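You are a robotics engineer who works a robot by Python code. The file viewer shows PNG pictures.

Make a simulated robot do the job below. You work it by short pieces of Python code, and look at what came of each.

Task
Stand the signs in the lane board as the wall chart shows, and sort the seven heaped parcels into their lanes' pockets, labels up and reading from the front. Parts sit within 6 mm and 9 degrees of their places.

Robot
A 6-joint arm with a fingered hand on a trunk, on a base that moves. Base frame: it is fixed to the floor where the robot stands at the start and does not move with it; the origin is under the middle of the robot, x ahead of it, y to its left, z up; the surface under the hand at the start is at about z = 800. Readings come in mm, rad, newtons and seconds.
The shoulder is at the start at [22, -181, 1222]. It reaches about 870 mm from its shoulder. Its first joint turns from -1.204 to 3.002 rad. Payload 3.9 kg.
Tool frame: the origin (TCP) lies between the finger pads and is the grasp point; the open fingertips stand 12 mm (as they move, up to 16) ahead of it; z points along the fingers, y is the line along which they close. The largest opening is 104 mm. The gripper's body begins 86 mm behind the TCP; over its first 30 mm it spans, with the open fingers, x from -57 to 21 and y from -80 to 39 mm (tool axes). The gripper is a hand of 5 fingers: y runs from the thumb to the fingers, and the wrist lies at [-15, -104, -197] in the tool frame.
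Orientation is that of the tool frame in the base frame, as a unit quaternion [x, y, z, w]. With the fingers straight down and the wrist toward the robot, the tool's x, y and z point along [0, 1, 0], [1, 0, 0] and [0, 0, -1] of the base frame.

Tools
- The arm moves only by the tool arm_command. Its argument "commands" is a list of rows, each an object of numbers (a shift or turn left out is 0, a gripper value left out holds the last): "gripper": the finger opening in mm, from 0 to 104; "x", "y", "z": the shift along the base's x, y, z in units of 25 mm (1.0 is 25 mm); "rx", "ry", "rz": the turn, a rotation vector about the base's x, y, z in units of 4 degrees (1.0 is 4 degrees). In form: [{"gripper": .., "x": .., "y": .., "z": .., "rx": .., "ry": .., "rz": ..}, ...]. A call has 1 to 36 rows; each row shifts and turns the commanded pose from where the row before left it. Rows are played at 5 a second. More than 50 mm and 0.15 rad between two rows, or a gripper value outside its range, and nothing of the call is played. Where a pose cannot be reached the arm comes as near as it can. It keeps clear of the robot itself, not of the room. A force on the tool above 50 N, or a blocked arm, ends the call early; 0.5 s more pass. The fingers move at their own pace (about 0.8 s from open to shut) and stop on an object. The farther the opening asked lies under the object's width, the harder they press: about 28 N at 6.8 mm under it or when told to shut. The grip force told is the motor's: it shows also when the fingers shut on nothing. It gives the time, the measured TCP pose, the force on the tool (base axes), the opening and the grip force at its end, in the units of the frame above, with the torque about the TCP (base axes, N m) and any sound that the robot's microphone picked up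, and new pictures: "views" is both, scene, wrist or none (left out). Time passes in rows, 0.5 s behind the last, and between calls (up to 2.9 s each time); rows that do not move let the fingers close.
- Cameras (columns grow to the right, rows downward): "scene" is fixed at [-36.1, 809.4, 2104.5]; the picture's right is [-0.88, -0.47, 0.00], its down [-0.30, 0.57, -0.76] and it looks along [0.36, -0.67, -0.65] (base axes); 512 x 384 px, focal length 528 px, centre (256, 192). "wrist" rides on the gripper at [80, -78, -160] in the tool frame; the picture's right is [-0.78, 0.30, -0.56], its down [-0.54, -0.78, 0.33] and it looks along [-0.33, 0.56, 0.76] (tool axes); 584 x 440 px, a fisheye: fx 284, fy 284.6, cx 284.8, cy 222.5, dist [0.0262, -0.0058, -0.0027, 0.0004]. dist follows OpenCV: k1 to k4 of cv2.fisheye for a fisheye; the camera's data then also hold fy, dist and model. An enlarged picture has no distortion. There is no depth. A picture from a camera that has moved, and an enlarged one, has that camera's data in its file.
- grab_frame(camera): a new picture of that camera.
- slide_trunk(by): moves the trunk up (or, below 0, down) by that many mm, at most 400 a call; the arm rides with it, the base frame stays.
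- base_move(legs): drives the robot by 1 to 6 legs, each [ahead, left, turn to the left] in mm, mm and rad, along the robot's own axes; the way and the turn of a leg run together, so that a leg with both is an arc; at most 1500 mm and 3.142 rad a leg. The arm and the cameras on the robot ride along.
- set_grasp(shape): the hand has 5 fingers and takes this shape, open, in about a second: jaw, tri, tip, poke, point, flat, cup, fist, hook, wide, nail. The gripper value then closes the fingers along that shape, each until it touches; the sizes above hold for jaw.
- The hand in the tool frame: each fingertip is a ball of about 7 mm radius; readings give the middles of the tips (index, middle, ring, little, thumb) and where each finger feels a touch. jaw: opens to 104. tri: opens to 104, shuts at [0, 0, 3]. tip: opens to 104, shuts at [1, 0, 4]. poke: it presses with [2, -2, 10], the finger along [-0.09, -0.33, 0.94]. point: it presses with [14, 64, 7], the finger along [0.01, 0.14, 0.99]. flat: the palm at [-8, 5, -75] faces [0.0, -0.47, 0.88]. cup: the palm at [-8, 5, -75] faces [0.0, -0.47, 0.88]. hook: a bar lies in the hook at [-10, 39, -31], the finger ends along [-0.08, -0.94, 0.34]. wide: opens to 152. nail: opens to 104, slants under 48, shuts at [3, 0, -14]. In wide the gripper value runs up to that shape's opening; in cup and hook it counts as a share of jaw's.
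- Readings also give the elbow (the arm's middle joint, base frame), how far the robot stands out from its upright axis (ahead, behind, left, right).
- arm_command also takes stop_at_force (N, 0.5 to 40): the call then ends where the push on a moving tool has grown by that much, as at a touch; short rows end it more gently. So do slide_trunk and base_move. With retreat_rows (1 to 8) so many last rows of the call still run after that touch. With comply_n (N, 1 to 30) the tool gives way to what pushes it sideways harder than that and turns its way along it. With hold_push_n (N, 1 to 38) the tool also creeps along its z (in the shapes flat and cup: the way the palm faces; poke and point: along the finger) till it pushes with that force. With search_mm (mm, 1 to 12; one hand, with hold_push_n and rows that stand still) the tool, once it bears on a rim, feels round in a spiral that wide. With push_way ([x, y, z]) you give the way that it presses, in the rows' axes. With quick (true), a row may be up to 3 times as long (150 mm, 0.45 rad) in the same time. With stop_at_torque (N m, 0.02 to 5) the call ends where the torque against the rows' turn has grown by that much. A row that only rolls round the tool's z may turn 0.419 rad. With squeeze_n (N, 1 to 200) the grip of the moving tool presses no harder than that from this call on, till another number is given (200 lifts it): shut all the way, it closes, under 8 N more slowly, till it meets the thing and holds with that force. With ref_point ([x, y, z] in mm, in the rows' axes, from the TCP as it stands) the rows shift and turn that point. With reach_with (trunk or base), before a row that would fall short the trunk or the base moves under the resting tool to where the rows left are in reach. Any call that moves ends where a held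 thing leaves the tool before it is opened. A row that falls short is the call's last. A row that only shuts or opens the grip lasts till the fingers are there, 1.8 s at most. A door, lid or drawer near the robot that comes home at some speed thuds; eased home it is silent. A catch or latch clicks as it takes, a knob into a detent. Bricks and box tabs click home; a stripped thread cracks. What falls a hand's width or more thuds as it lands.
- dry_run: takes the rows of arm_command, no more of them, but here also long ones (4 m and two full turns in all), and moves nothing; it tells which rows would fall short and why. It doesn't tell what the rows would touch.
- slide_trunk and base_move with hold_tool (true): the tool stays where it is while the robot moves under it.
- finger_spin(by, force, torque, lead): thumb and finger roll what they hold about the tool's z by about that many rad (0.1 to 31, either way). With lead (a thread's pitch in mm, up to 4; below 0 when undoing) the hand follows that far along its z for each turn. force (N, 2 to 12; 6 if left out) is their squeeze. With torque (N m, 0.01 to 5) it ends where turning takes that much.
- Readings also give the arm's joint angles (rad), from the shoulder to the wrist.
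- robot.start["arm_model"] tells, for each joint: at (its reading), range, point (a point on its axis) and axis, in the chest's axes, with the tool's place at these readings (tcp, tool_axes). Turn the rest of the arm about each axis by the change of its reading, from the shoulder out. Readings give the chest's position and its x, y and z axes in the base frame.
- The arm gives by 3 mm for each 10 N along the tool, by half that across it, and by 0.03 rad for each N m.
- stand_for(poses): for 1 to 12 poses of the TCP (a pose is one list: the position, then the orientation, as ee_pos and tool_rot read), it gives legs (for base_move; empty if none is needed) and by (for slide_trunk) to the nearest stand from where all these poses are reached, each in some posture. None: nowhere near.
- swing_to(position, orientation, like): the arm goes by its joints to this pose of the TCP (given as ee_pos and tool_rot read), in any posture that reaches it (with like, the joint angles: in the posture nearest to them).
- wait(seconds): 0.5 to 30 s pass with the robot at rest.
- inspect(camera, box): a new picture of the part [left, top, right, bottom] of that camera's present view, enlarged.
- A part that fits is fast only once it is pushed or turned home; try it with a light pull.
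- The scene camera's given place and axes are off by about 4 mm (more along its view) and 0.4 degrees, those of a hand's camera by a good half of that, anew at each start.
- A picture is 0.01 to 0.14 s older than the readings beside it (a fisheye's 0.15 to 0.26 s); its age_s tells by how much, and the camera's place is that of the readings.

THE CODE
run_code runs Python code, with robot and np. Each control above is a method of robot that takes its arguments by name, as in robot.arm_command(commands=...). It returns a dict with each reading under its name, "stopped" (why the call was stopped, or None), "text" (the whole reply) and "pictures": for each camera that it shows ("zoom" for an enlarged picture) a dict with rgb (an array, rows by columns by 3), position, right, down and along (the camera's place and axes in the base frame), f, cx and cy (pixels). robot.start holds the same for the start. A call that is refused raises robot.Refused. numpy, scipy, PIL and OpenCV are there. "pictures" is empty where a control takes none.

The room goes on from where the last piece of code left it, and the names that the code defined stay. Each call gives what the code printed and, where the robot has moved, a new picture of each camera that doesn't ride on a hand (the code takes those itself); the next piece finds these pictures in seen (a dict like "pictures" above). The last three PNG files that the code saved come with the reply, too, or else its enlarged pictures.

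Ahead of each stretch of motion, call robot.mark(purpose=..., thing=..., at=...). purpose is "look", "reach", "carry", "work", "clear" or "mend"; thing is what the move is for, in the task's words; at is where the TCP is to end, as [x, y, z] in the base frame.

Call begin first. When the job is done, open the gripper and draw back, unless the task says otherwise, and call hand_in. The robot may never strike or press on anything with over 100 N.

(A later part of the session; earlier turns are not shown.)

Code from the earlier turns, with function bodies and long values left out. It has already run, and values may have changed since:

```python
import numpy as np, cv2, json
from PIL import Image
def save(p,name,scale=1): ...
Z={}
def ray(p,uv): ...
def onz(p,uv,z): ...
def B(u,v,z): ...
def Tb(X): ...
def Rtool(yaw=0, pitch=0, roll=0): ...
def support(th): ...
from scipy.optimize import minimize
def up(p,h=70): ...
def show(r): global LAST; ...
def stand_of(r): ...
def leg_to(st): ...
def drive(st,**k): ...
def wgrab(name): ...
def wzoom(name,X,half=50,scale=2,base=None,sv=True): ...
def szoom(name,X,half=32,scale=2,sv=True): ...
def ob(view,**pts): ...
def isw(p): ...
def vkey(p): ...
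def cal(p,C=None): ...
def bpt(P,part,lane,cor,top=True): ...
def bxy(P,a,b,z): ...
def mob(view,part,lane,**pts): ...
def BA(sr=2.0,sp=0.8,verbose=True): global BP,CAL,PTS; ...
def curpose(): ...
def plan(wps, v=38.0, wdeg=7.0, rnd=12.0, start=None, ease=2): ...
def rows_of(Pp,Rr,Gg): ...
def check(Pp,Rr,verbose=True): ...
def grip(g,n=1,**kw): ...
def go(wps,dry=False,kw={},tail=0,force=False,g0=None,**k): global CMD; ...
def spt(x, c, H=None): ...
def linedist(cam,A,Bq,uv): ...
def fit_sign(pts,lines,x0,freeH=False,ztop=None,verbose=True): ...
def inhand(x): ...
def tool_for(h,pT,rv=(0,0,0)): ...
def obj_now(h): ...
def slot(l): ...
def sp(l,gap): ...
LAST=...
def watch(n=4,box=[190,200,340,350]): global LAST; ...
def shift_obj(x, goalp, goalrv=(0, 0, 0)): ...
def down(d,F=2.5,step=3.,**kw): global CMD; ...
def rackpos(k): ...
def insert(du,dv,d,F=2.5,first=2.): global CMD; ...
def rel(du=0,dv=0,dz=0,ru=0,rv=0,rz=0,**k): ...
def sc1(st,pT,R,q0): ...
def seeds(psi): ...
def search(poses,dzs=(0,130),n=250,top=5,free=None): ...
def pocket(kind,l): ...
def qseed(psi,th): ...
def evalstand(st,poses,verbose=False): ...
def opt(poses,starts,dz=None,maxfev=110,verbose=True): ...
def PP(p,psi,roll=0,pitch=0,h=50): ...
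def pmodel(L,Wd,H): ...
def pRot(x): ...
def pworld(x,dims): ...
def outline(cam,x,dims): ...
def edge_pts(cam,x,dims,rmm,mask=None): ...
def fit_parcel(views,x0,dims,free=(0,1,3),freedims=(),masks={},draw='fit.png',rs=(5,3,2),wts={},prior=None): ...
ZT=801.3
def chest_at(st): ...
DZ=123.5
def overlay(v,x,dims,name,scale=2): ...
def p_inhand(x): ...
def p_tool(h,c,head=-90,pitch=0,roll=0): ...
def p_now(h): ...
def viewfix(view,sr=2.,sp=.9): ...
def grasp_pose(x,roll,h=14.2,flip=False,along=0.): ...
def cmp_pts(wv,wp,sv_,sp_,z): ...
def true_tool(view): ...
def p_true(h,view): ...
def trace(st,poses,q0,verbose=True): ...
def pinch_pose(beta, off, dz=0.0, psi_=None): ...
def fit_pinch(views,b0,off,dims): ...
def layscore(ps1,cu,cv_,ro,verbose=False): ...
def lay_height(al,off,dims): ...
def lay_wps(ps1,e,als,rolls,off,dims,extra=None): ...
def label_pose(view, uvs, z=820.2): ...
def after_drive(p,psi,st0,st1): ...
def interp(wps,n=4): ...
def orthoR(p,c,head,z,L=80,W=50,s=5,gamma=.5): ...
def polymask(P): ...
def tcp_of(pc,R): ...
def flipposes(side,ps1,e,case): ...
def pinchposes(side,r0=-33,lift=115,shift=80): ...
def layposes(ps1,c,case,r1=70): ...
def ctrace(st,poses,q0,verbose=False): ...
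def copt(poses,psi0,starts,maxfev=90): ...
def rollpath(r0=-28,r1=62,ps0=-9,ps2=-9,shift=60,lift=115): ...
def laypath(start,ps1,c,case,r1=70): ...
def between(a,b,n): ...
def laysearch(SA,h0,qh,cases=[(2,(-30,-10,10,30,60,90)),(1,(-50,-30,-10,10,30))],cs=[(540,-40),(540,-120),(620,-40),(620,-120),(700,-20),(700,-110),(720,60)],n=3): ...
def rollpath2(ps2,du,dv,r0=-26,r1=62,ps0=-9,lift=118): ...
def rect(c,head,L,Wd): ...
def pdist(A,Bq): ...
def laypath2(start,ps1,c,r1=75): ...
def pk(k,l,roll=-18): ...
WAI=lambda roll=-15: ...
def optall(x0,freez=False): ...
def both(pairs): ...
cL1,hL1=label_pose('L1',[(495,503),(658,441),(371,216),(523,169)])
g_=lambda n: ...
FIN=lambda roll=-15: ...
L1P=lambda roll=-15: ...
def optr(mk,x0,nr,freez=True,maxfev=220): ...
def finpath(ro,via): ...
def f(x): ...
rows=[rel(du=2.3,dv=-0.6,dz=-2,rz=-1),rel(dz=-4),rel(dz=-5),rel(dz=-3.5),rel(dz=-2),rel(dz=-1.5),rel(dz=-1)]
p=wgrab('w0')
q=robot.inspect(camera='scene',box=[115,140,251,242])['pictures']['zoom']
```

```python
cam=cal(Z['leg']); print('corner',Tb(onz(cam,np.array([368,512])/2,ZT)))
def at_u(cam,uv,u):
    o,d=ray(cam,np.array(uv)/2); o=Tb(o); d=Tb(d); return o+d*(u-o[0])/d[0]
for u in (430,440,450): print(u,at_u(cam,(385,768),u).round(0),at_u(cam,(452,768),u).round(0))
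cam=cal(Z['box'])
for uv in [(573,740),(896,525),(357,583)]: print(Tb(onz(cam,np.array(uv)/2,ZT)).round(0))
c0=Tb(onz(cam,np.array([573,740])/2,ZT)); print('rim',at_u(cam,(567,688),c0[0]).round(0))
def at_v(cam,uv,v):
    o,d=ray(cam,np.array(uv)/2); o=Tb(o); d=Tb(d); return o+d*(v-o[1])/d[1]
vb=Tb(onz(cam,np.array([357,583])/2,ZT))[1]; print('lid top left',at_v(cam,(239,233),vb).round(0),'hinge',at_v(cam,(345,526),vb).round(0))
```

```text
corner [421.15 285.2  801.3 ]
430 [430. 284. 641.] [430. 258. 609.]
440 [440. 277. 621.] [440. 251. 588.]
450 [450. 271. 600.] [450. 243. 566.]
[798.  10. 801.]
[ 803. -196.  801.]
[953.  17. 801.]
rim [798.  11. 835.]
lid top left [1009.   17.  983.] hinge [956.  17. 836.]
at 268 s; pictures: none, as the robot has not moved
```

```python
xL=np.array([924.1,130,810.6,-18.3,0,0])
def l1path(ro,uv,place=True):
    gL,RgL,psL=grasp_pose(xL,ro,h=14.5)
    w=[(gL,psL,ro),(up(gL,30),psL,ro),((850,95,872),60,ro)]
    if place: w+=[((uv,-20,876),38,ro),((uv,-190,876),12,ro),((783,-297,860),0,ro),((783,-297,825),0,ro)]
    return interp(w,2)
def mk(place):
    def f(x):
        ss,_=ctrace((x[0],x[1],x[2],DZ),l1path(x[3],x[4],place),qseed(72,x[2])); ss=ss+[(421-20-support(x[2])-x[0])/8,(np.hypot(425-x[0],262-x[1])-310)/10]; f.ss=ss
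        return -min(ss)-0.03*np.mean(np.minimum(ss,3))+max(0,abs(x[3])-24)
    return f
for place in (True,False):
  for x0 in [(180,40,40,-20,780),(170,-20,55,-20,800),(170,30,28,-20,760)]:
    f=mk(place); x0=np.array(x0,float); r_=minimize(f,x0,method='Nelder-Mead',options=dict(initial_simplex=np.vstack([x0,x0+np.diag([-20,-40,8,6,30])]),maxfev=250,xatol=2,fatol=.02)); f(r_.x); print(place,r_.x.round(0),np.round(f.ss,1))
```

```text
True [185.  34.  43. -24. 811.] [1.2 1.8 2.2 3.3 3.7 3.8 3.9 3.5 2.5 1.8 1.2 2.  2.6 1.2 2.1]
True [150. -20.  55. -20. 800.] [-3.  -1.4  0.4  2.7  3.4  3.6  3.3  2.  -0.2 -3.  -3.9  0.1  1.5  5.8  8.4]
True [150.  30.  28. -20. 759.] [-7.7 -7.  -6.3 -0.6  2.6  1.6  1.4  4.   4.   4.   3.7  3.6  3.4  5.6  5. ]
False [183.  -0.  59. -24. 733.] [1.9 2.1 2.3 2.9 3.4 1.9 4.7]
False [185. -24.  61. -24. 832.] [1.9 2.1 2.3 2.9 3.4 1.9 6.4]
False [181.  40.  34. -24. 785.] [-1.3 -0.6  0.2  2.8  2.8  1.5  2. ]
at 268 s; pictures: none, as the robot has not moved
```

```python
SL_=(185,32,43.5); roL=-22
gL,RgL,psL=grasp_pose(xL,roL,h=15.2); print(gL,psL)
st0=np.array(stand_of(LAST)); pc0,Rc0=curpose()
ph,psh=after_drive(up(gL,48),psL,np.array(SL_),st0); print(ph,psh)
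wp=[(pc0,0,-2),(up(pc0,32),0,-2),((715,-200,868),10,-10),((750,-10,868),40,-18),(ph,psh,roL)]
ss,q1=ctrace((*st0[:3],DZ),interp(wp,3),LAST['joint angles']); print(np.round(ss,1))
w2=[(up(gL,48),psL,roL),(gL,psL,roL),(up(gL,30),psL,roL),((855,100,872),60,roL),((815,-20,876),38,roL),((797,-190,876),10,roL),((783,-297,860),0,roL),((783,-297,825),0,roL)]
for s_ in [SL_,(181,32,43.5),(185,36,42.5)]:
    ss,_=ctrace((*s_,DZ),interp(w2,2),q1,s_==SL_); print(np.round(ss,1))
```

```text
[923.4  131.29 816.5 ] 71.69999999999999
[800.24 102.45 864.5 ] 63.18980431051625
[1.  1.  1.1 1.  1.4 1.7 2.2 2.8 3.2 3.4 3.3 3.1 2.5]
[923. 131. 865.] s 2.5 [ 0.57  0.37  0.    0.93  0.54 -0.83 -0.93] e 0 sv 65 clr 170 elb [ 539.  -45. 1105.] wr [ 833.   51. 1053.]
[923. 131. 841.] s 1.9 [ 0.61  0.35  0.    0.8   0.56 -0.75 -1.  ] e 0 sv 54 clr 170 elb [ 543.  -35. 1111.] wr [ 834.   51. 1029.]
[923. 131. 817.] s 1.0 [ 0.67  0.34  0.    0.63  0.62 -0.66 -1.1 ] e 0 sv 36 clr 175 elb [ 551.  -21. 1123.] wr [ 833.   51. 1005.]
[923. 131. 832.] s 1.7 [ 0.63  0.35  0.    0.75  0.58 -0.72 -1.03] e 0 sv 48 clr 171 elb [ 545.  -30. 1114.] wr [ 834.   51. 1020.]
[923. 131. 847.] s 2.1 [ 0.6   0.36  0.    0.84  0.56 -0.77 -0.98] e 0 sv 57 clr 170 elb [ 542.  -38. 1109.] wr [ 834.   51. 1035.]
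[889. 116. 859.] s 3.3 [ 0.39  0.36  0.    1.17  0.39 -0.86 -0.68] e 0 sv 81 clr 148 elb [ 503.  -74. 1073.] wr [ 792.   45. 1048.]
[855. 100. 872.] s 3.7 [ 0.24  0.35  0.    1.41  0.25 -0.93 -0.45] e 0 sv 89 clr 138 elb [ 473. -102. 1054.] wr [ 751.   40. 1061.]
[835.  40. 874.] s 3.8 [ 0.08  0.43  0.    1.56  0.14 -0.96 -0.14] e 0 sv 91 clr 159 elb [ 451. -155. 1051.] wr [ 721.    0. 1063.]
[815. -20. 876.] s 3.9 [-0.09  0.53  0.    1.67  0.05 -0.99  0.16] e 0 sv 93 clr 187 elb [ 436. -209. 1061.] wr [ 696.  -37. 1065.]
[ 806. -105.  876.] s 3.2 [-0.28  0.71  0.    1.72  0.02 -1.    0.56] e 0 sv 79 clr 237 elb [ 437. -276. 1099.] wr [ 686.  -93. 1064.]
[ 797. -190.  876.] s 2.0 [-0.5   0.93  0.    1.72  0.06 -1.01  0.99] e 0 sv 56 clr 289 elb [ 451. -331. 1161.] wr [ 684. -149. 1064.]
[ 790. -244.  868.] s 1.3 [-0.69  1.08  0.    1.67  0.08 -0.91  1.25] e 0 sv 41 clr 324 elb [ 463. -355. 1209.] wr [ 681. -193. 1056.]
[ 783. -297.  860.] s 0.6 [-0.88  1.21  0.    1.6   0.08 -0.8   1.51] e 0 sv 27 clr 353 elb [ 479. -364. 1250.] wr [ 678. -237. 1048.]
[ 783. -297.  842.] s 1.7 [-0.73  1.06  0.    1.54  0.05 -0.82  1.33] e 0 sv 48 clr 319 elb [ 453. -359. 1207.] wr [ 678. -237. 1031.]
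[ 783. -297.  825.] s 2.3 [-0.64  0.96  0.    1.48  0.02 -0.8   1.23] e 0 sv 61 clr 296 elb [ 439. -349. 1177.] wr [ 678. -237. 1013.]
[2.5 1.9 1.  1.7 2.1 3.3 3.7 3.8 3.9 3.2 2.  1.3 0.6 1.7 2.3]
[2.4 1.7 0.7 1.4 1.9 3.2 3.7 3.8 3.9 3.3 2.1 1.4 0.7 1.7 2.3]
[2.5 1.9 0.9 1.6 2.  3.3 3.7 3.8 3.9 3.3 2.2 1.5 0.9 1.8 2.4]
at 268 s; pictures: none, as the robot has not moved
```

```python
robot.mark(purpose='clear',thing='FINISH small parcel',at=list(map(float,B(*up(pc0,32)))))
r=grip(47,2)
robot.mark(purpose='reach',thing='FINISH big parcel',at=list(map(float,B(*gL))))
r=go([(wp[1][0],Rc0,None,22),(wp[2][0],Rtool(10,0,-10)),(wp[3][0],Rtool(40,0,-18),68),(ph,Rtool(psh,0,roL),68)])
if r and not r['stopped']:
    r=drive((186,33,43.3)); CMD=None
p=wgrab('w0'); save(p,'w0.png',1); wzoom('w1',B(924,130,815),100,base=p)
szoom('s1',B(915,110,840),48)
```

```text
t 269.9 stop: None | T [ 709.6 -299.4  823.1] ZYX [-1.2 -0.  -1.6] F [ 0.8 -0.3  0.1] M [ 0.01  0.03 -0.01] w 47.0 gf 0.1 q [-0.18  0.96  0.    1.05  0.85 -0.5   0.34]
    mean force : [0.06, -0.26, 0.38]
    joints allow a turn about the tool's z of : [1.396, 0.0]
[[9.1, 31.6, 4.0], [-8.6, 31.6, 3.5], [-25.6, -6.4, -56.8], [-35.6, -9.0, -61.1], [-0.1, -31.6, 3.4]]
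rows 14 margin 0.76 sv 36 err 0.2 elbow z 1085 q [ 0.58  0.36  0.    0.93  0.52 -0.83 -0.93]
t 273.9 stop: None | T [800.6 103.8 866.5] ZYX [ 63.2  -0.  -22.4] F [-0.  -0.9 -0.9] M [-0.02 -0.02 -0.01] w 68.0 gf 0.0 q [ 0.56  0.36  0.    0.98  0.5  -0.84 -0.9 ]
    joints allow a turn about the tool's z of : [1.92, -0.524]
t 276.8 stop: stopped in leg 1: the robot was blocked (trunk on something outside, right, 0.80 m up); the commanded pose is now the measured one | T [919.7 124.8 867.1] ZYX [ 70.8  -0.  -22.5] F [-0.9  0.8  0.4] M [ 0.03 -0.01 -0.01] w 68.0 gf 0.1 q [ 0.56  0.36  0.    0.98  0.5  -0.85 -0.9 ]
    the trunk leant on something, up to 74 N : 
    hardest press of base, trunk or arm so far : 35 N
    stops so far : 1
    stopped in leg 1 : the robot was blocked (trunk on something outside, right, 0.80 m up); the commanded pose is now the measured one
stand [180.4  34.9  42.7 124.1] want (186, 33, 43.3)
at 277 s; hardest press of base, trunk or arm so far: 35 N; pictures: scene, w0.png, w1.png, s1.png
```

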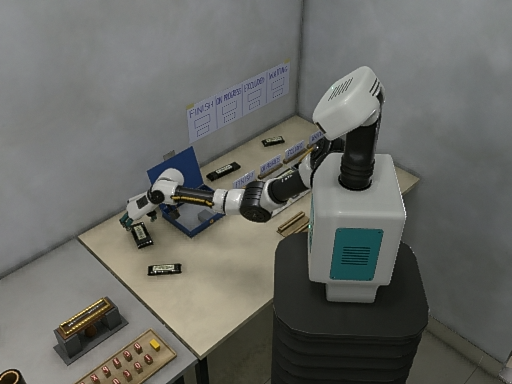

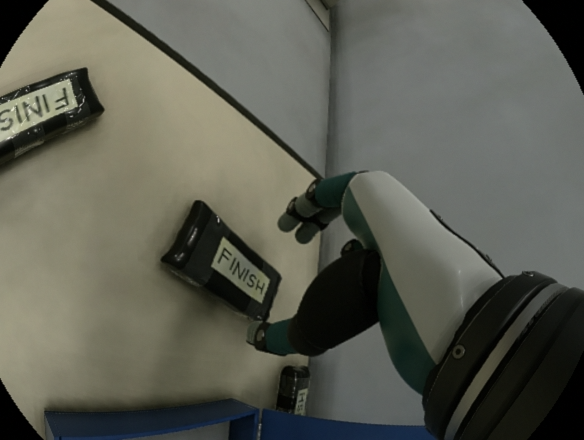

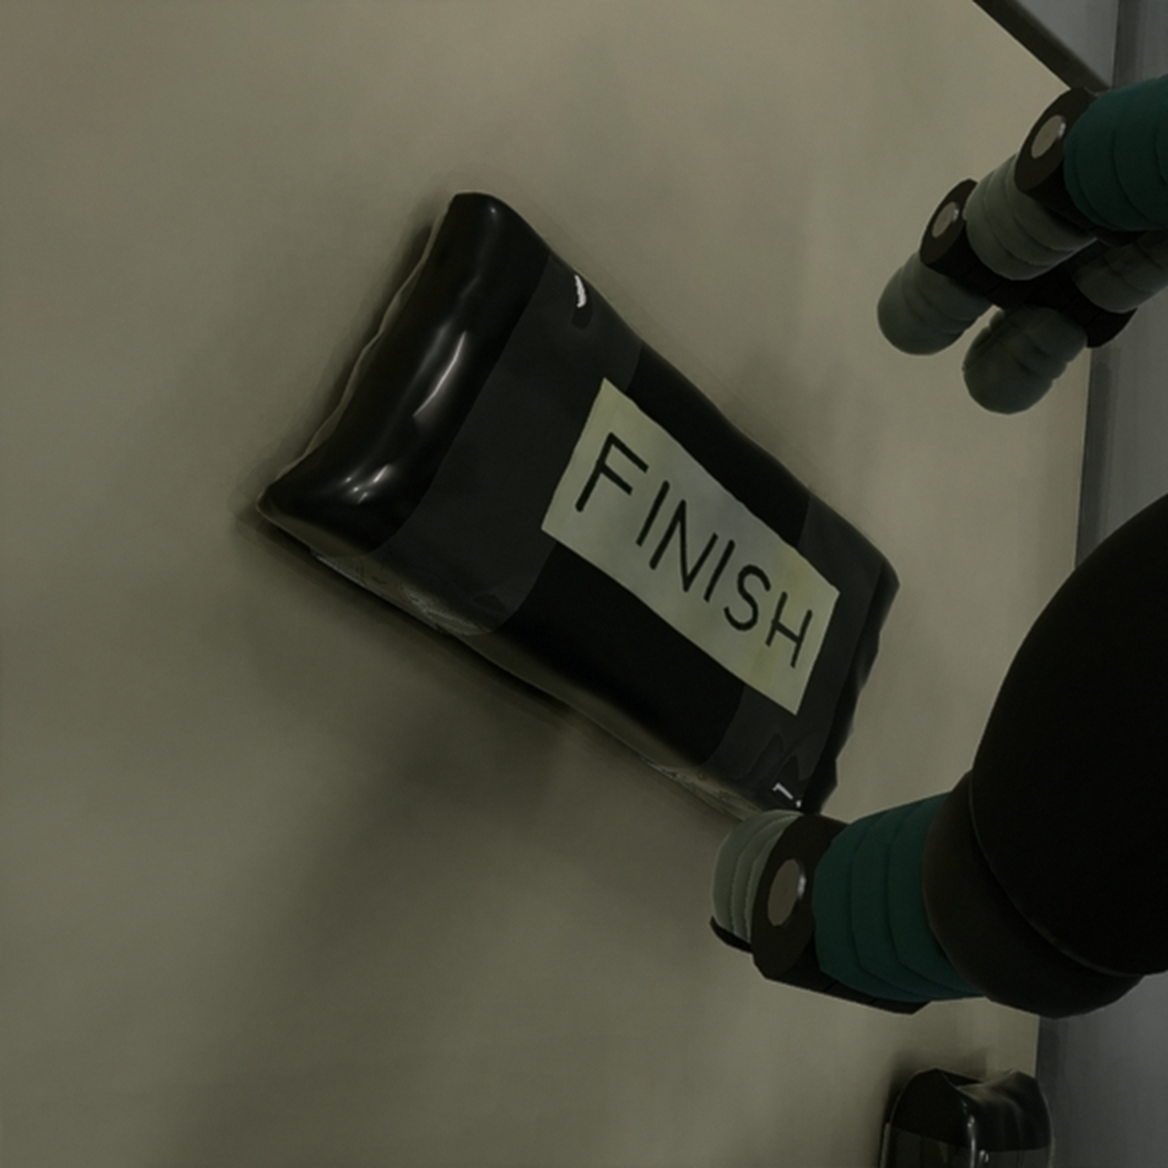

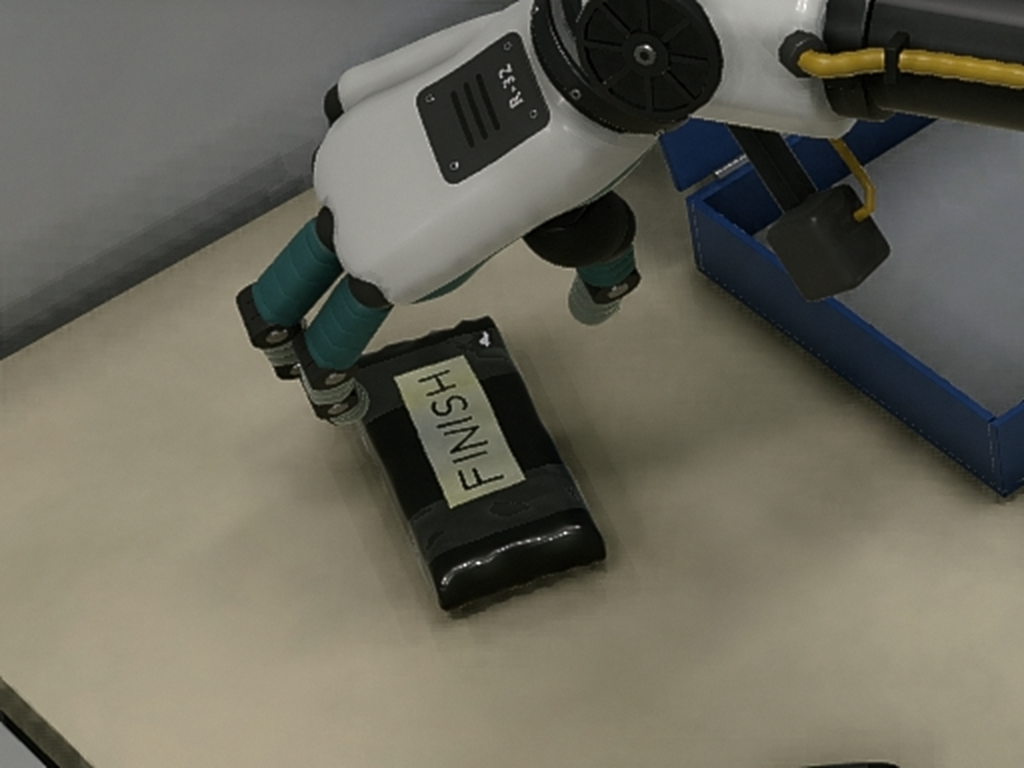

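```python
print(LAST['text'])
r=robot.wait(seconds=0.5); print(r['text'])
szoom('s2',B(770,-370,825),44)
q=robot.inspect(camera='scene',box=[230,220,350,310])['pictures']['zoom']; Z['tr']=q; Image.fromarray(cv2.resize((255*(np.asarray(q['rgb'])/255.)**.5).astype(np.uint8),None,fx=2,fy=2,interpolation=cv2.INTER_CUBIC)).save('tr.png')
```

```text
t: 276.8
ee_pos: [914.9, -155.9, 867.1]
tool_rot: [0.308, 0.931, -0.061, 0.185]
wrist_force: [-0.6, 1.0, 0.4]
moment: [0.02, -0.02, -0.01]
width: 68.0
finger_force: 0.1
shape: tri
fingertips: [[8.9, 41.1, 4.0], [-8.8, 40.7, 3.8], [-25.1, -7.0, -55.6], [-35.6, -9.0, -61.1], [-0.1, -41.9, 2.9]]
joint angles: [0.557, 0.361, 0.0, 0.979, 0.501, -0.846, -0.899]
elbow: [489.3, -204.2, 1099.5]
the trunk leant on something, up to 74 N
trunk travel left (down, up): [-450.0, 8.0]
robot x, y, heading: [182.6, -20.6, 0.441]
stands out: [668.0, 313.0, 284.0, 472.0]
chest position: [157.7, -36.1, 1346.9]
chest axes: [[0.9046, 0.4263, -0.0017], [-0.4263, 0.9046, 0.0032], [0.0029, -0.0022, 1.0]]
hardest press of base, trunk or arm so far: 35 N
stops so far: 1
stopped in leg 1: the robot was blocked (trunk on something outside, right, 0.80 m up); the commanded pose is now the measured one
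t: 277.3
ee_pos: [914.8, -155.9, 867.1]
tool_rot: [0.308, 0.931, -0.061, 0.185]
wrist_force: [-0.6, -0.4, 0.0]
mean force: [0.19, -0.22, 0.07]
moment: [0.02, 0.02, 0.0]
width: 68.0
finger_force: 0.0
shape: tri
fingertips: [[8.9, 41.1, 4.0], [-8.8, 40.7, 3.8], [-25.1, -7.0, -55.6], [-35.6, -9.0, -61.1], [-0.1, -41.9, 2.9]]
joint angles: [0.557, 0.361, 0.0, 0.979, 0.501, -0.846, -0.899]
elbow: [491.6, -205.9, 1099.9]
trunk travel left (down, up): [-450.0, 8.0]
robot x, y, heading: [182.6, -20.5, 0.441]
stands out: [668.0, 313.0, 284.0, 472.0]
chest position: [157.7, -36.1, 1346.9]
chest axes: [[0.9046, 0.4263, -0.0017], [-0.4263, 0.9046, 0.0031], [0.0029, -0.0021, 1.0]]
hardest press of base, trunk or arm so far: 35 N
stops so far: 1
at 277 s; hardest press of base, trunk or arm so far: 35 N; pictures: scene, s2.png, tr.png
```

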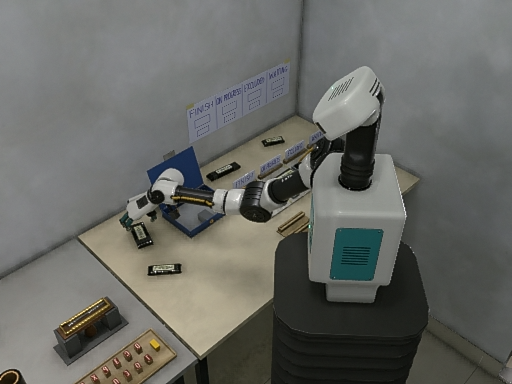

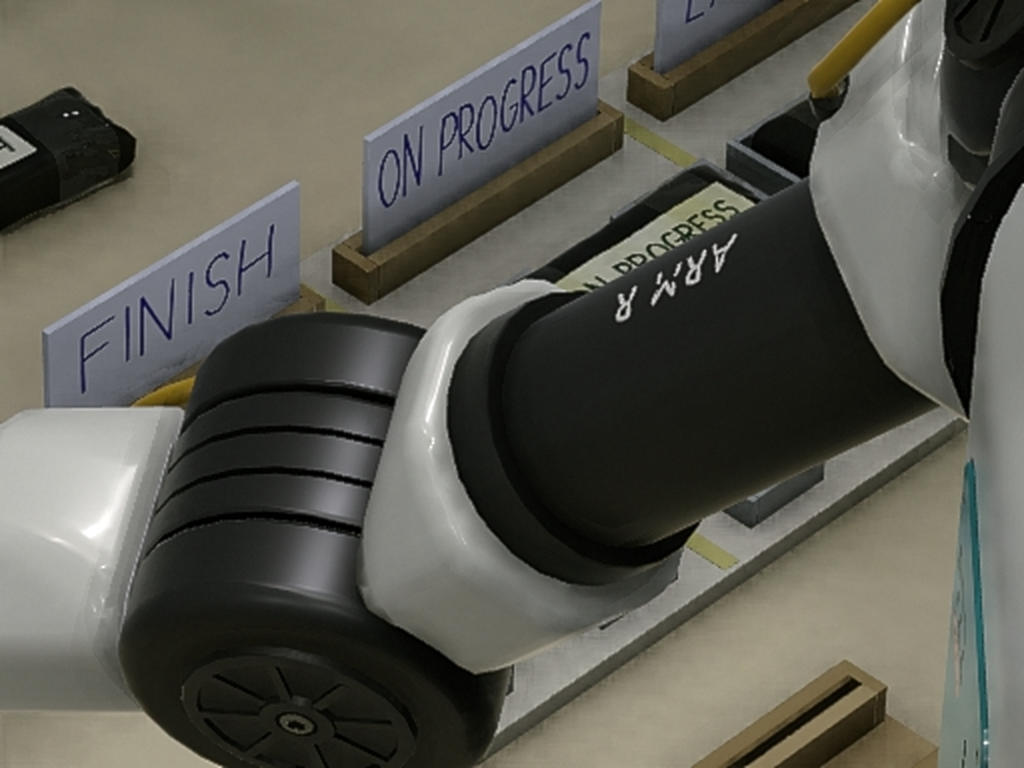

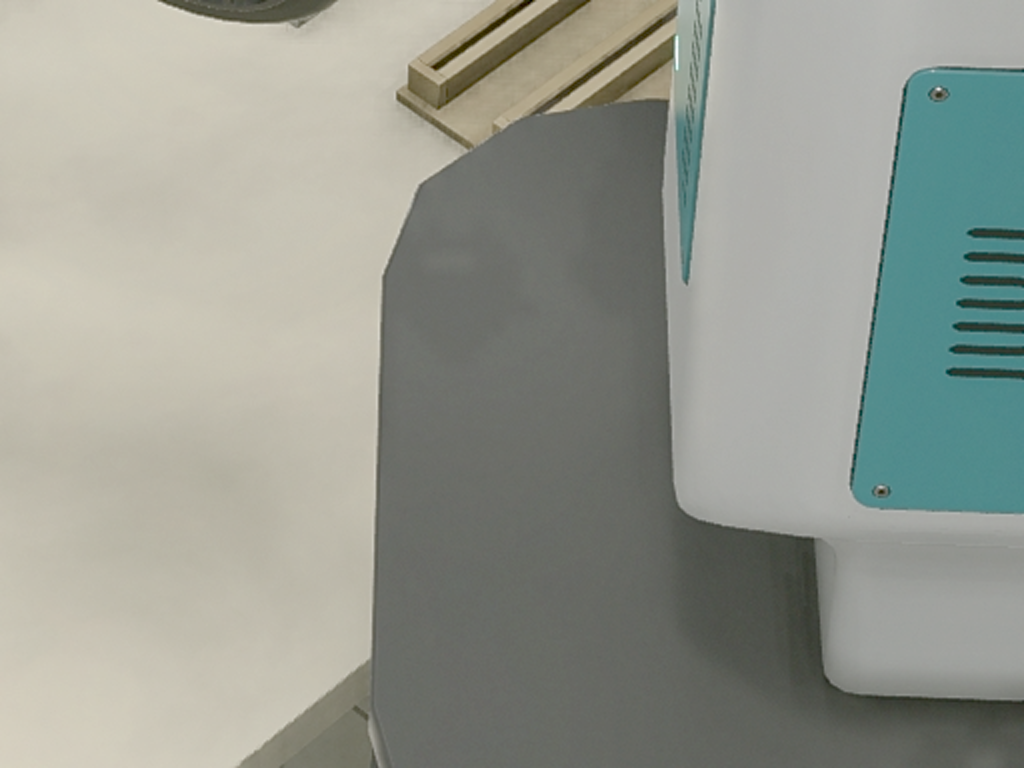

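```python
cw,hw=label_pose('w1',[(605,378),(541,529),(839,592),(796,714)]); print(cL1)
label_pose('w1',[(456,194),(257,506),(899,580),(815,815)],z=811.5)
label_pose('s1',[(449,508),(526,479),(393,376),(464,354)])
st=stand_of(LAST)
def l1full(ro,x=xL):
    gL,RgL,psL=grasp_pose(x,ro,h=15.2)
    return interp([(up(gL,48),psL,ro),(gL,psL,ro),(up(gL,30),psL,ro),((855,100,872),60,ro),((815,-20,874),38,ro),((797,-190,872),10,ro),((787,-268,865),2,ro),((783,-297,843),0,ro),((783,-297,825),0,ro)],2)
for s_,ro_ in [(st[:3],-22),(st[:3],-25),((172,35,42.7),-25),((172,35,46),-25),((172,25,46),-26)]:
    ss,_=ctrace((*s_,DZ),l1full(ro_),LAST['joint angles']); print(np.round(s_),ro_,np.round(ss,1))
```

```text
w1 label centre [929.  127.  820.2] heading -18.1 len 65.0
[929.13 128.61 820.2 ]
w1 label centre [925.1 128.7 811.5] heading -15.4 len 122.4
s1 label centre [929.4 128.7 820.2] heading -18.4 len 65.8
[180.  35.  43.] -22 [2.3 1.6 0.5 1.3 1.8 3.2 3.7 3.8 3.9 3.4 2.4 1.8 1.3 1.6 1.8 2.2 2.4]
[180.  35.  43.] -25 [2.5 2.  1.1 1.7 2.1 3.2 3.6 3.8 3.8 3.6 2.6 2.1 1.7 1.9 2.1 2.4 2.7]
[172.  35.  43.] -25 [2.2 1.5 0.2 1.2 1.8 3.1 3.6 3.7 3.8 3.7 2.7 2.3 1.8 2.  2.2 2.5 2.7]
[172  35  46] -25 [2.5 1.9 1.1 1.7 2.1 3.1 3.6 3.7 3.8 3.1 2.  1.5 0.9 1.3 1.6 2.  2.3]
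[172  25  46] -26 [2.5 1.9 1.  1.6 2.1 3.1 3.5 3.7 3.8 3.4 2.3 1.8 1.2 1.6 1.9 2.2 2.5]
at 277 s; hardest press of base, trunk or arm so far: 35 N; pictures: none, as the robot has not moved
```

```python
roL=-25; xL2=np.array([924.2,129.0,810.6,-18.0,0,0]); gL,RgL,psL=grasp_pose(xL2,roL,h=15.4); print(gL)
robot.mark(purpose='reach',thing='FINISH big parcel',at=list(map(float,B(*gL))))
r=go([(up(gL,24),RgL,None,30),(gL,RgL,None,20)],kw=dict(stop_at_force=3))
if r and not r['stopped']: r=grip(35,2,squeeze_n=9)
print([l for l in LAST['text'].split('\n') if 'lean' in l or 'trunk' in l or 'stop' in l])
p=wgrab('w0'); wzoom('w1',B(924,130,815),110,base=p)
szoom('s1',B(920,120,830),36)
```

```text
[923.32 130.34 816.7 ]
rows 4 margin 0.57 sv 35 err 0.2 elbow z 1104 q [ 0.69  0.32  0.    0.61  0.58 -0.61 -1.13]
t 279.8 stop: None | T [923.4 131.6 815.3] ZYX [ 71.8  -0.1 -24.7] F [0.  0.3 1.1] M [-0.01  0.01 -0.01] w 68.0 gf 0.0 q [ 0.65  0.31  0.    0.67  0.55 -0.63 -1.08]
    joints allow a turn about the tool's z of : [0.349, -0.175]
    hardest press of base, trunk or arm so far : 35 N
    stops so far : 1
t 281.3 stop: None | T [923.5 131.6 815.6] ZYX [ 71.8  -0.2 -24.7] F [ 0.7 -0.3 -0.5] M [ 0.03 -0.    0.03] w 48.3 gf 8.9 q [ 0.65  0.31  0.    0.67  0.55 -0.63 -1.08]
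    mean force : [-0.12, 0.03, 0.22]
    touch : [[9.7, 25.3, 4.1], [-7.9, 24.8, 3.7], None, None, [-0.8, -28.8, 2.6]]
    joints allow a turn about the tool's z of : [0.349, -0.175]
    hardest press of base, trunk or arm so far : 35 N
    stops so far : 1
[[9.4, 29.9, 5.2], [-9.3, 30.2, 4.4], [-24.8, -6.4, -62.3], [-36.1, -7.7, -67.7], [0.3, -34.1, 3.1]]
['trunk travel left (down, up): [-450.0, 8.0]', 'hardest press of base, trunk or arm so far: 35 N', 'stops so far: 1']
at 281 s; hardest press of base, trunk or arm so far: 35 N; pictures: scene, w1.png, s1.png
```

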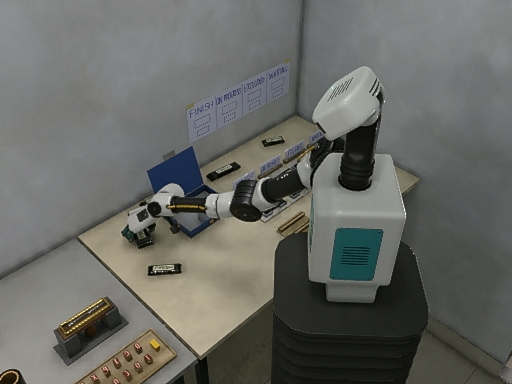

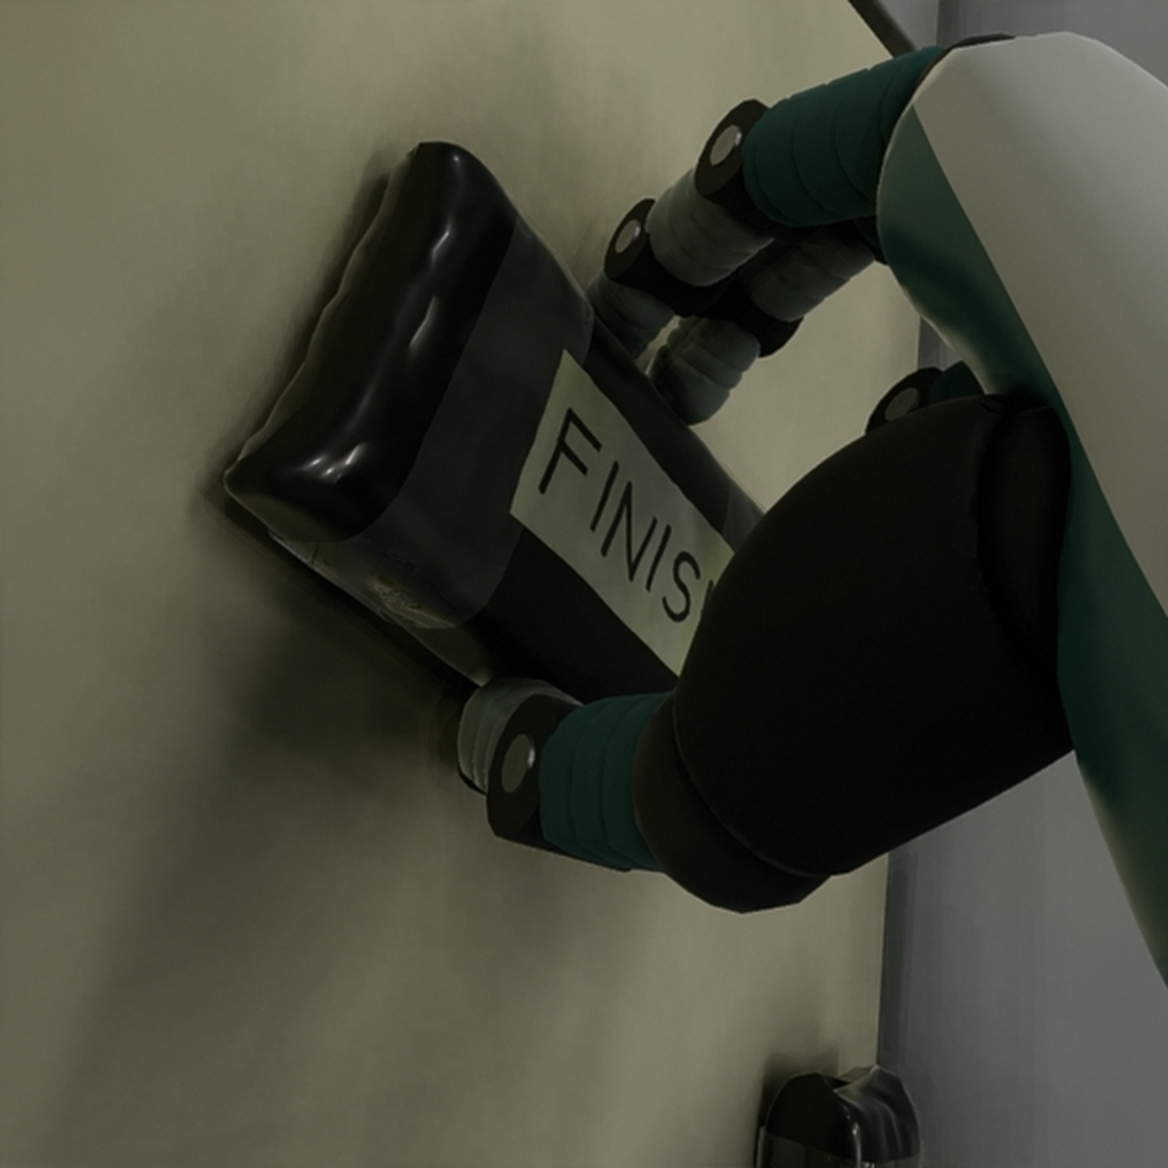

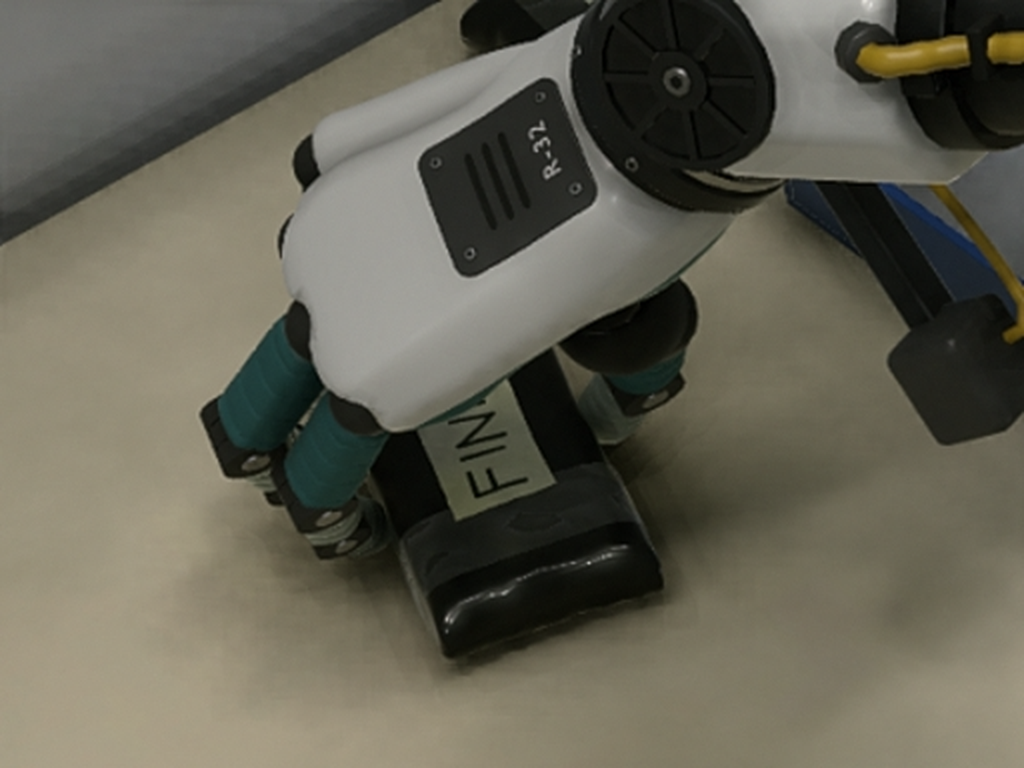

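```python
gp,Rp,_=grasp_pose([782.3,-297.5,810.3+9.3,-90],roL,h=15.0); print(gp)
robot.mark(purpose='carry',thing='FINISH big parcel',at=list(map(float,B(*gp))))
r=go([(up(gL,30),RgL,None,25),((860,100,876),Rtool(60,0,roL)),((812,-20,876),Rtool(36,0,roL)),((793,-190,876),Rtool(7,0,roL)),((785,-272,868),Rtool(0,0,roL),None,32),((gp[0],gp[1]+1,852),Rp,None,22),(up(gp,16),Rp,None,18)],tail=1,rnd=8)
p=wgrab('w0'); wzoom('w1',B(782,-297,820),120,base=p)
szoom('s1',B(782,-297,825),32)
```

```text
[ 783.3  -296.25  825.3 ]
rows 17 margin 0.51 sv 35 err 0.1 elbow z 1046 q [-0.6   0.97  0.    1.52  0.03 -0.89  1.17]
t 286.2 stop: None | T [ 782.2 -296.4  841.2] ZYX [  0.2   0.2 -24.8] F [ 0.1  0.1 -1.3] M [-0.01  0.03 -0.03] w 47.7 gf 9.1 q [-0.63  0.99  0.    1.54  0.03 -0.9   1.2 ]
    touch : [[9.2, 25.1, 2.7], [-7.6, 24.7, 4.9], None, None, [0.8, -29.4, 3.7]]
    joints allow a turn about the tool's z of : [2.094, -0.698]
    hardest press of base, trunk or arm so far : 35 N
    stops so far : 1
at 286 s; hardest press of base, trunk or arm so far: 35 N; pictures: scene, w1.png, s1.png
```

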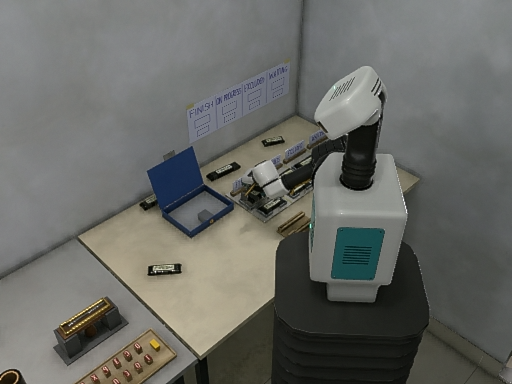

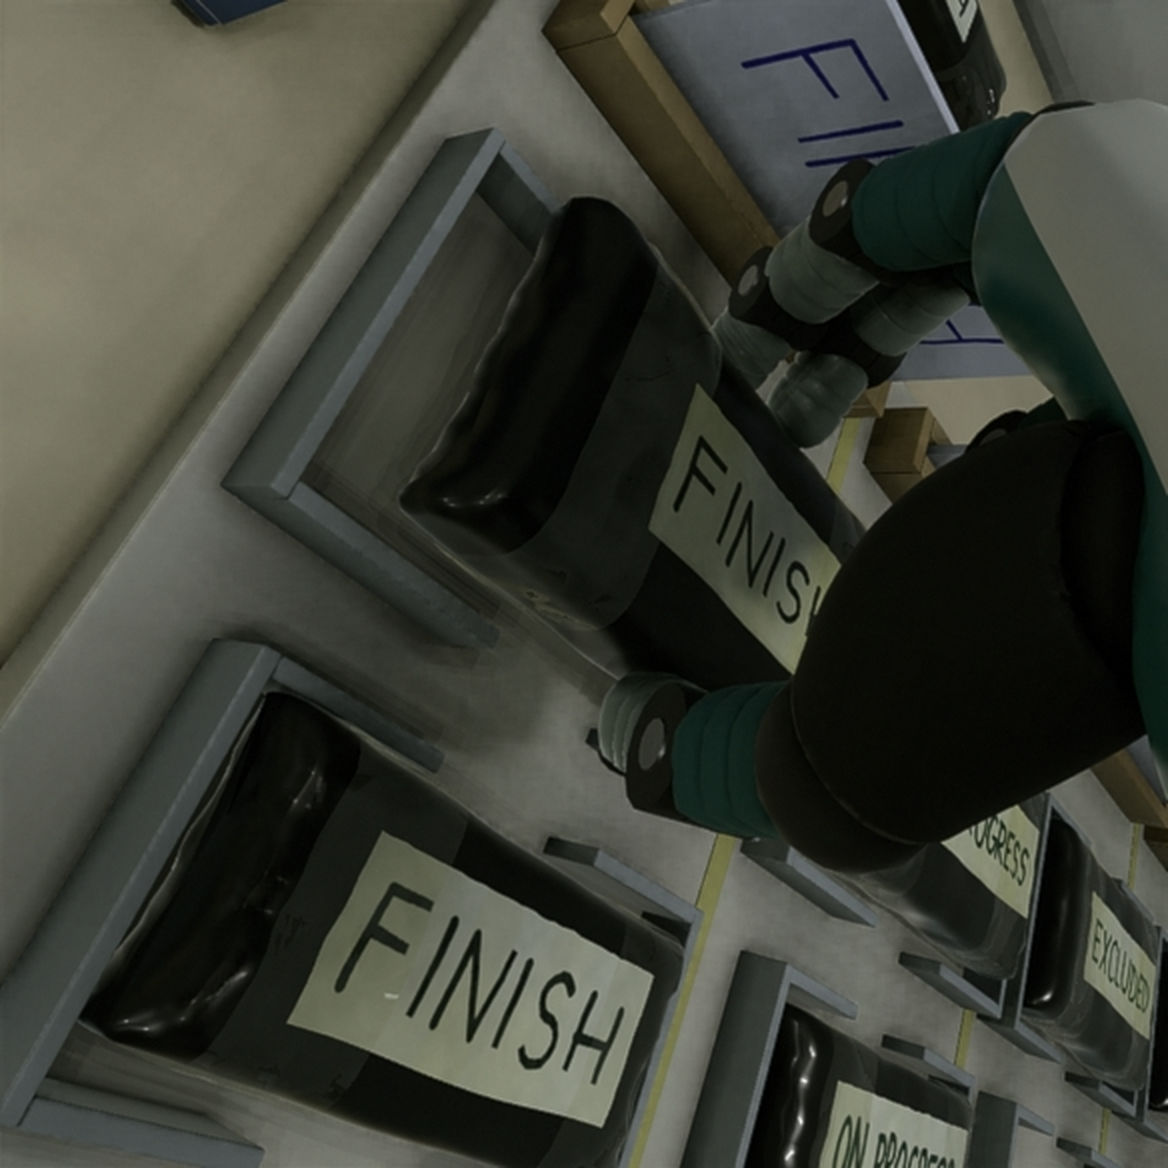

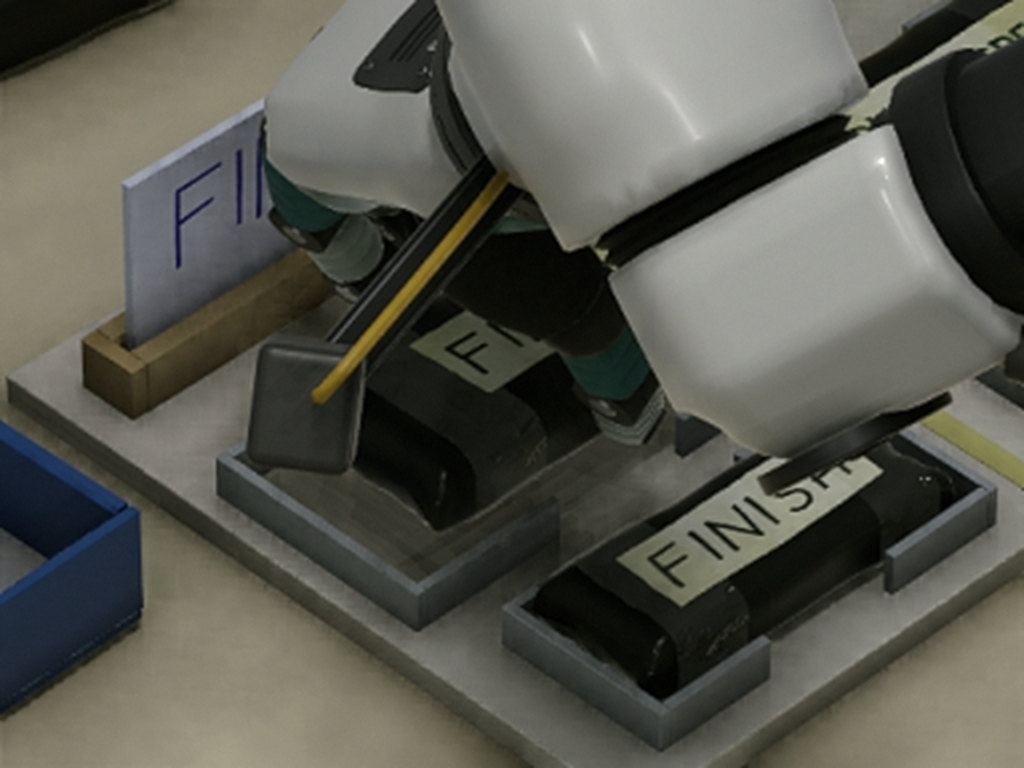

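```python
both([('lab top',(409,346),(697,384),845.5),('lab bot',(490,393),(649,527),845.5),('pk near',(417,595),(285,499),820.8),('pk far',(216,460),(494,128),820.8),('end near',(437,522),(399,499),836.5)])
for z in (834,837): print([Tb(onz(cal(Z['w1']),np.array(uv)/2,z)).round(1) for uv in [(570,200),(399,499)]])
print([Tb(onz(cal(Z['w1']),np.array(uv)/2,845.5)).round(1) for uv in [(697,384),(840,568),(649,527),(793,672)]])
print('pocket corners should be',782.3-33.5,782.3+33.5,-297.5+66)
```

```text
lab top [ 792.7 -271.4  844.4] [0.3 0.3] | scene [ 792.2 -270.7  845.5] wrist [ 791.4 -270.   845.5]
lab bot [ 767.4 -272.5  845.1] [0.2 0.2] | scene [ 767.3 -272.4  845.5] wrist [ 767.  -271.9  845.5]
pk near [ 747.1 -230.6  823.3] [1.1 1.1] | scene [ 749.1 -231.3  820.8] wrist [ 747.7 -233.3  820.8]
pk far [ 816.2 -231.9  818.9] [0.5 0.5] | scene [ 815.2 -230.7  820.8] wrist [ 813.9 -230.6  820.8]
end near [ 750.3 -238.   837.3] [0.9 0.9] | scene [ 751.1 -239.7  836.5] wrist [ 750.6 -237.4  836.5]
[array([ 805.2, -240.5,  834. ]), array([ 751.6, -239.2,  834. ])]
[array([ 802.5, -238.4,  837. ]), array([ 750.4, -237.1,  837. ])]
[array([ 791.4, -270. ,  845.5]), array([ 789.3, -325. ,  845.5]), array([ 767. , -271.9,  845.5]), array([ 766.5, -319.6,  845.5])]
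pocket corners should be 748.8 815.8 -231.5
at 286 s; hardest press of base, trunk or arm so far: 35 N; pictures: none, as the robot has not moved
```

```python
rows=[rel(du=3.3,dv=1.5,dz=-1.5,rz=0.8),rel(dz=-4),rel(dz=-5),rel(dz=-3.5),rel(dz=-2),rel(dz=-1.5),rel(dz=-1.5)]
r=show(robot.arm_command(commands=rows,stop_at_force=2.5)); CMD=None
p=wgrab('w0'); wzoom('w1',B(782,-297,820),120,base=p)
szoom('s1',B(782,-297,825),32)
```

```text
t 288.3 stop: stopped in row 7: the force on the tool changed by as much as was asked; the commanded pose now lies on the row's line, as far along as the tool got | T [ 785.5 -295.   825.1] ZYX [  0.8   0.2 -24.8] F [ 0.7 -0.2  0. ] M [-0.03  0.04 -0.02] w 47.7 gf 9.3 q [-0.54  0.91  0.    1.47 -0.   -0.87  1.1 ]
    touch : [[9.0, 25.4, 2.9], [-7.8, 24.9, 4.0], None, None, [0.5, -28.4, 3.4]]
    joints allow a turn about the tool's z of : [1.92, -1.92]
    hardest press of base, trunk or arm so far : 35 N
    stops so far : 1
    stopped in row 7 : the force on the tool changed by as much as was asked; the commanded pose now lies on the row's line, as far along as the tool got
at 288 s; hardest press of base, trunk or arm so far: 35 N; pictures: scene, w1.png, s1.png
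```

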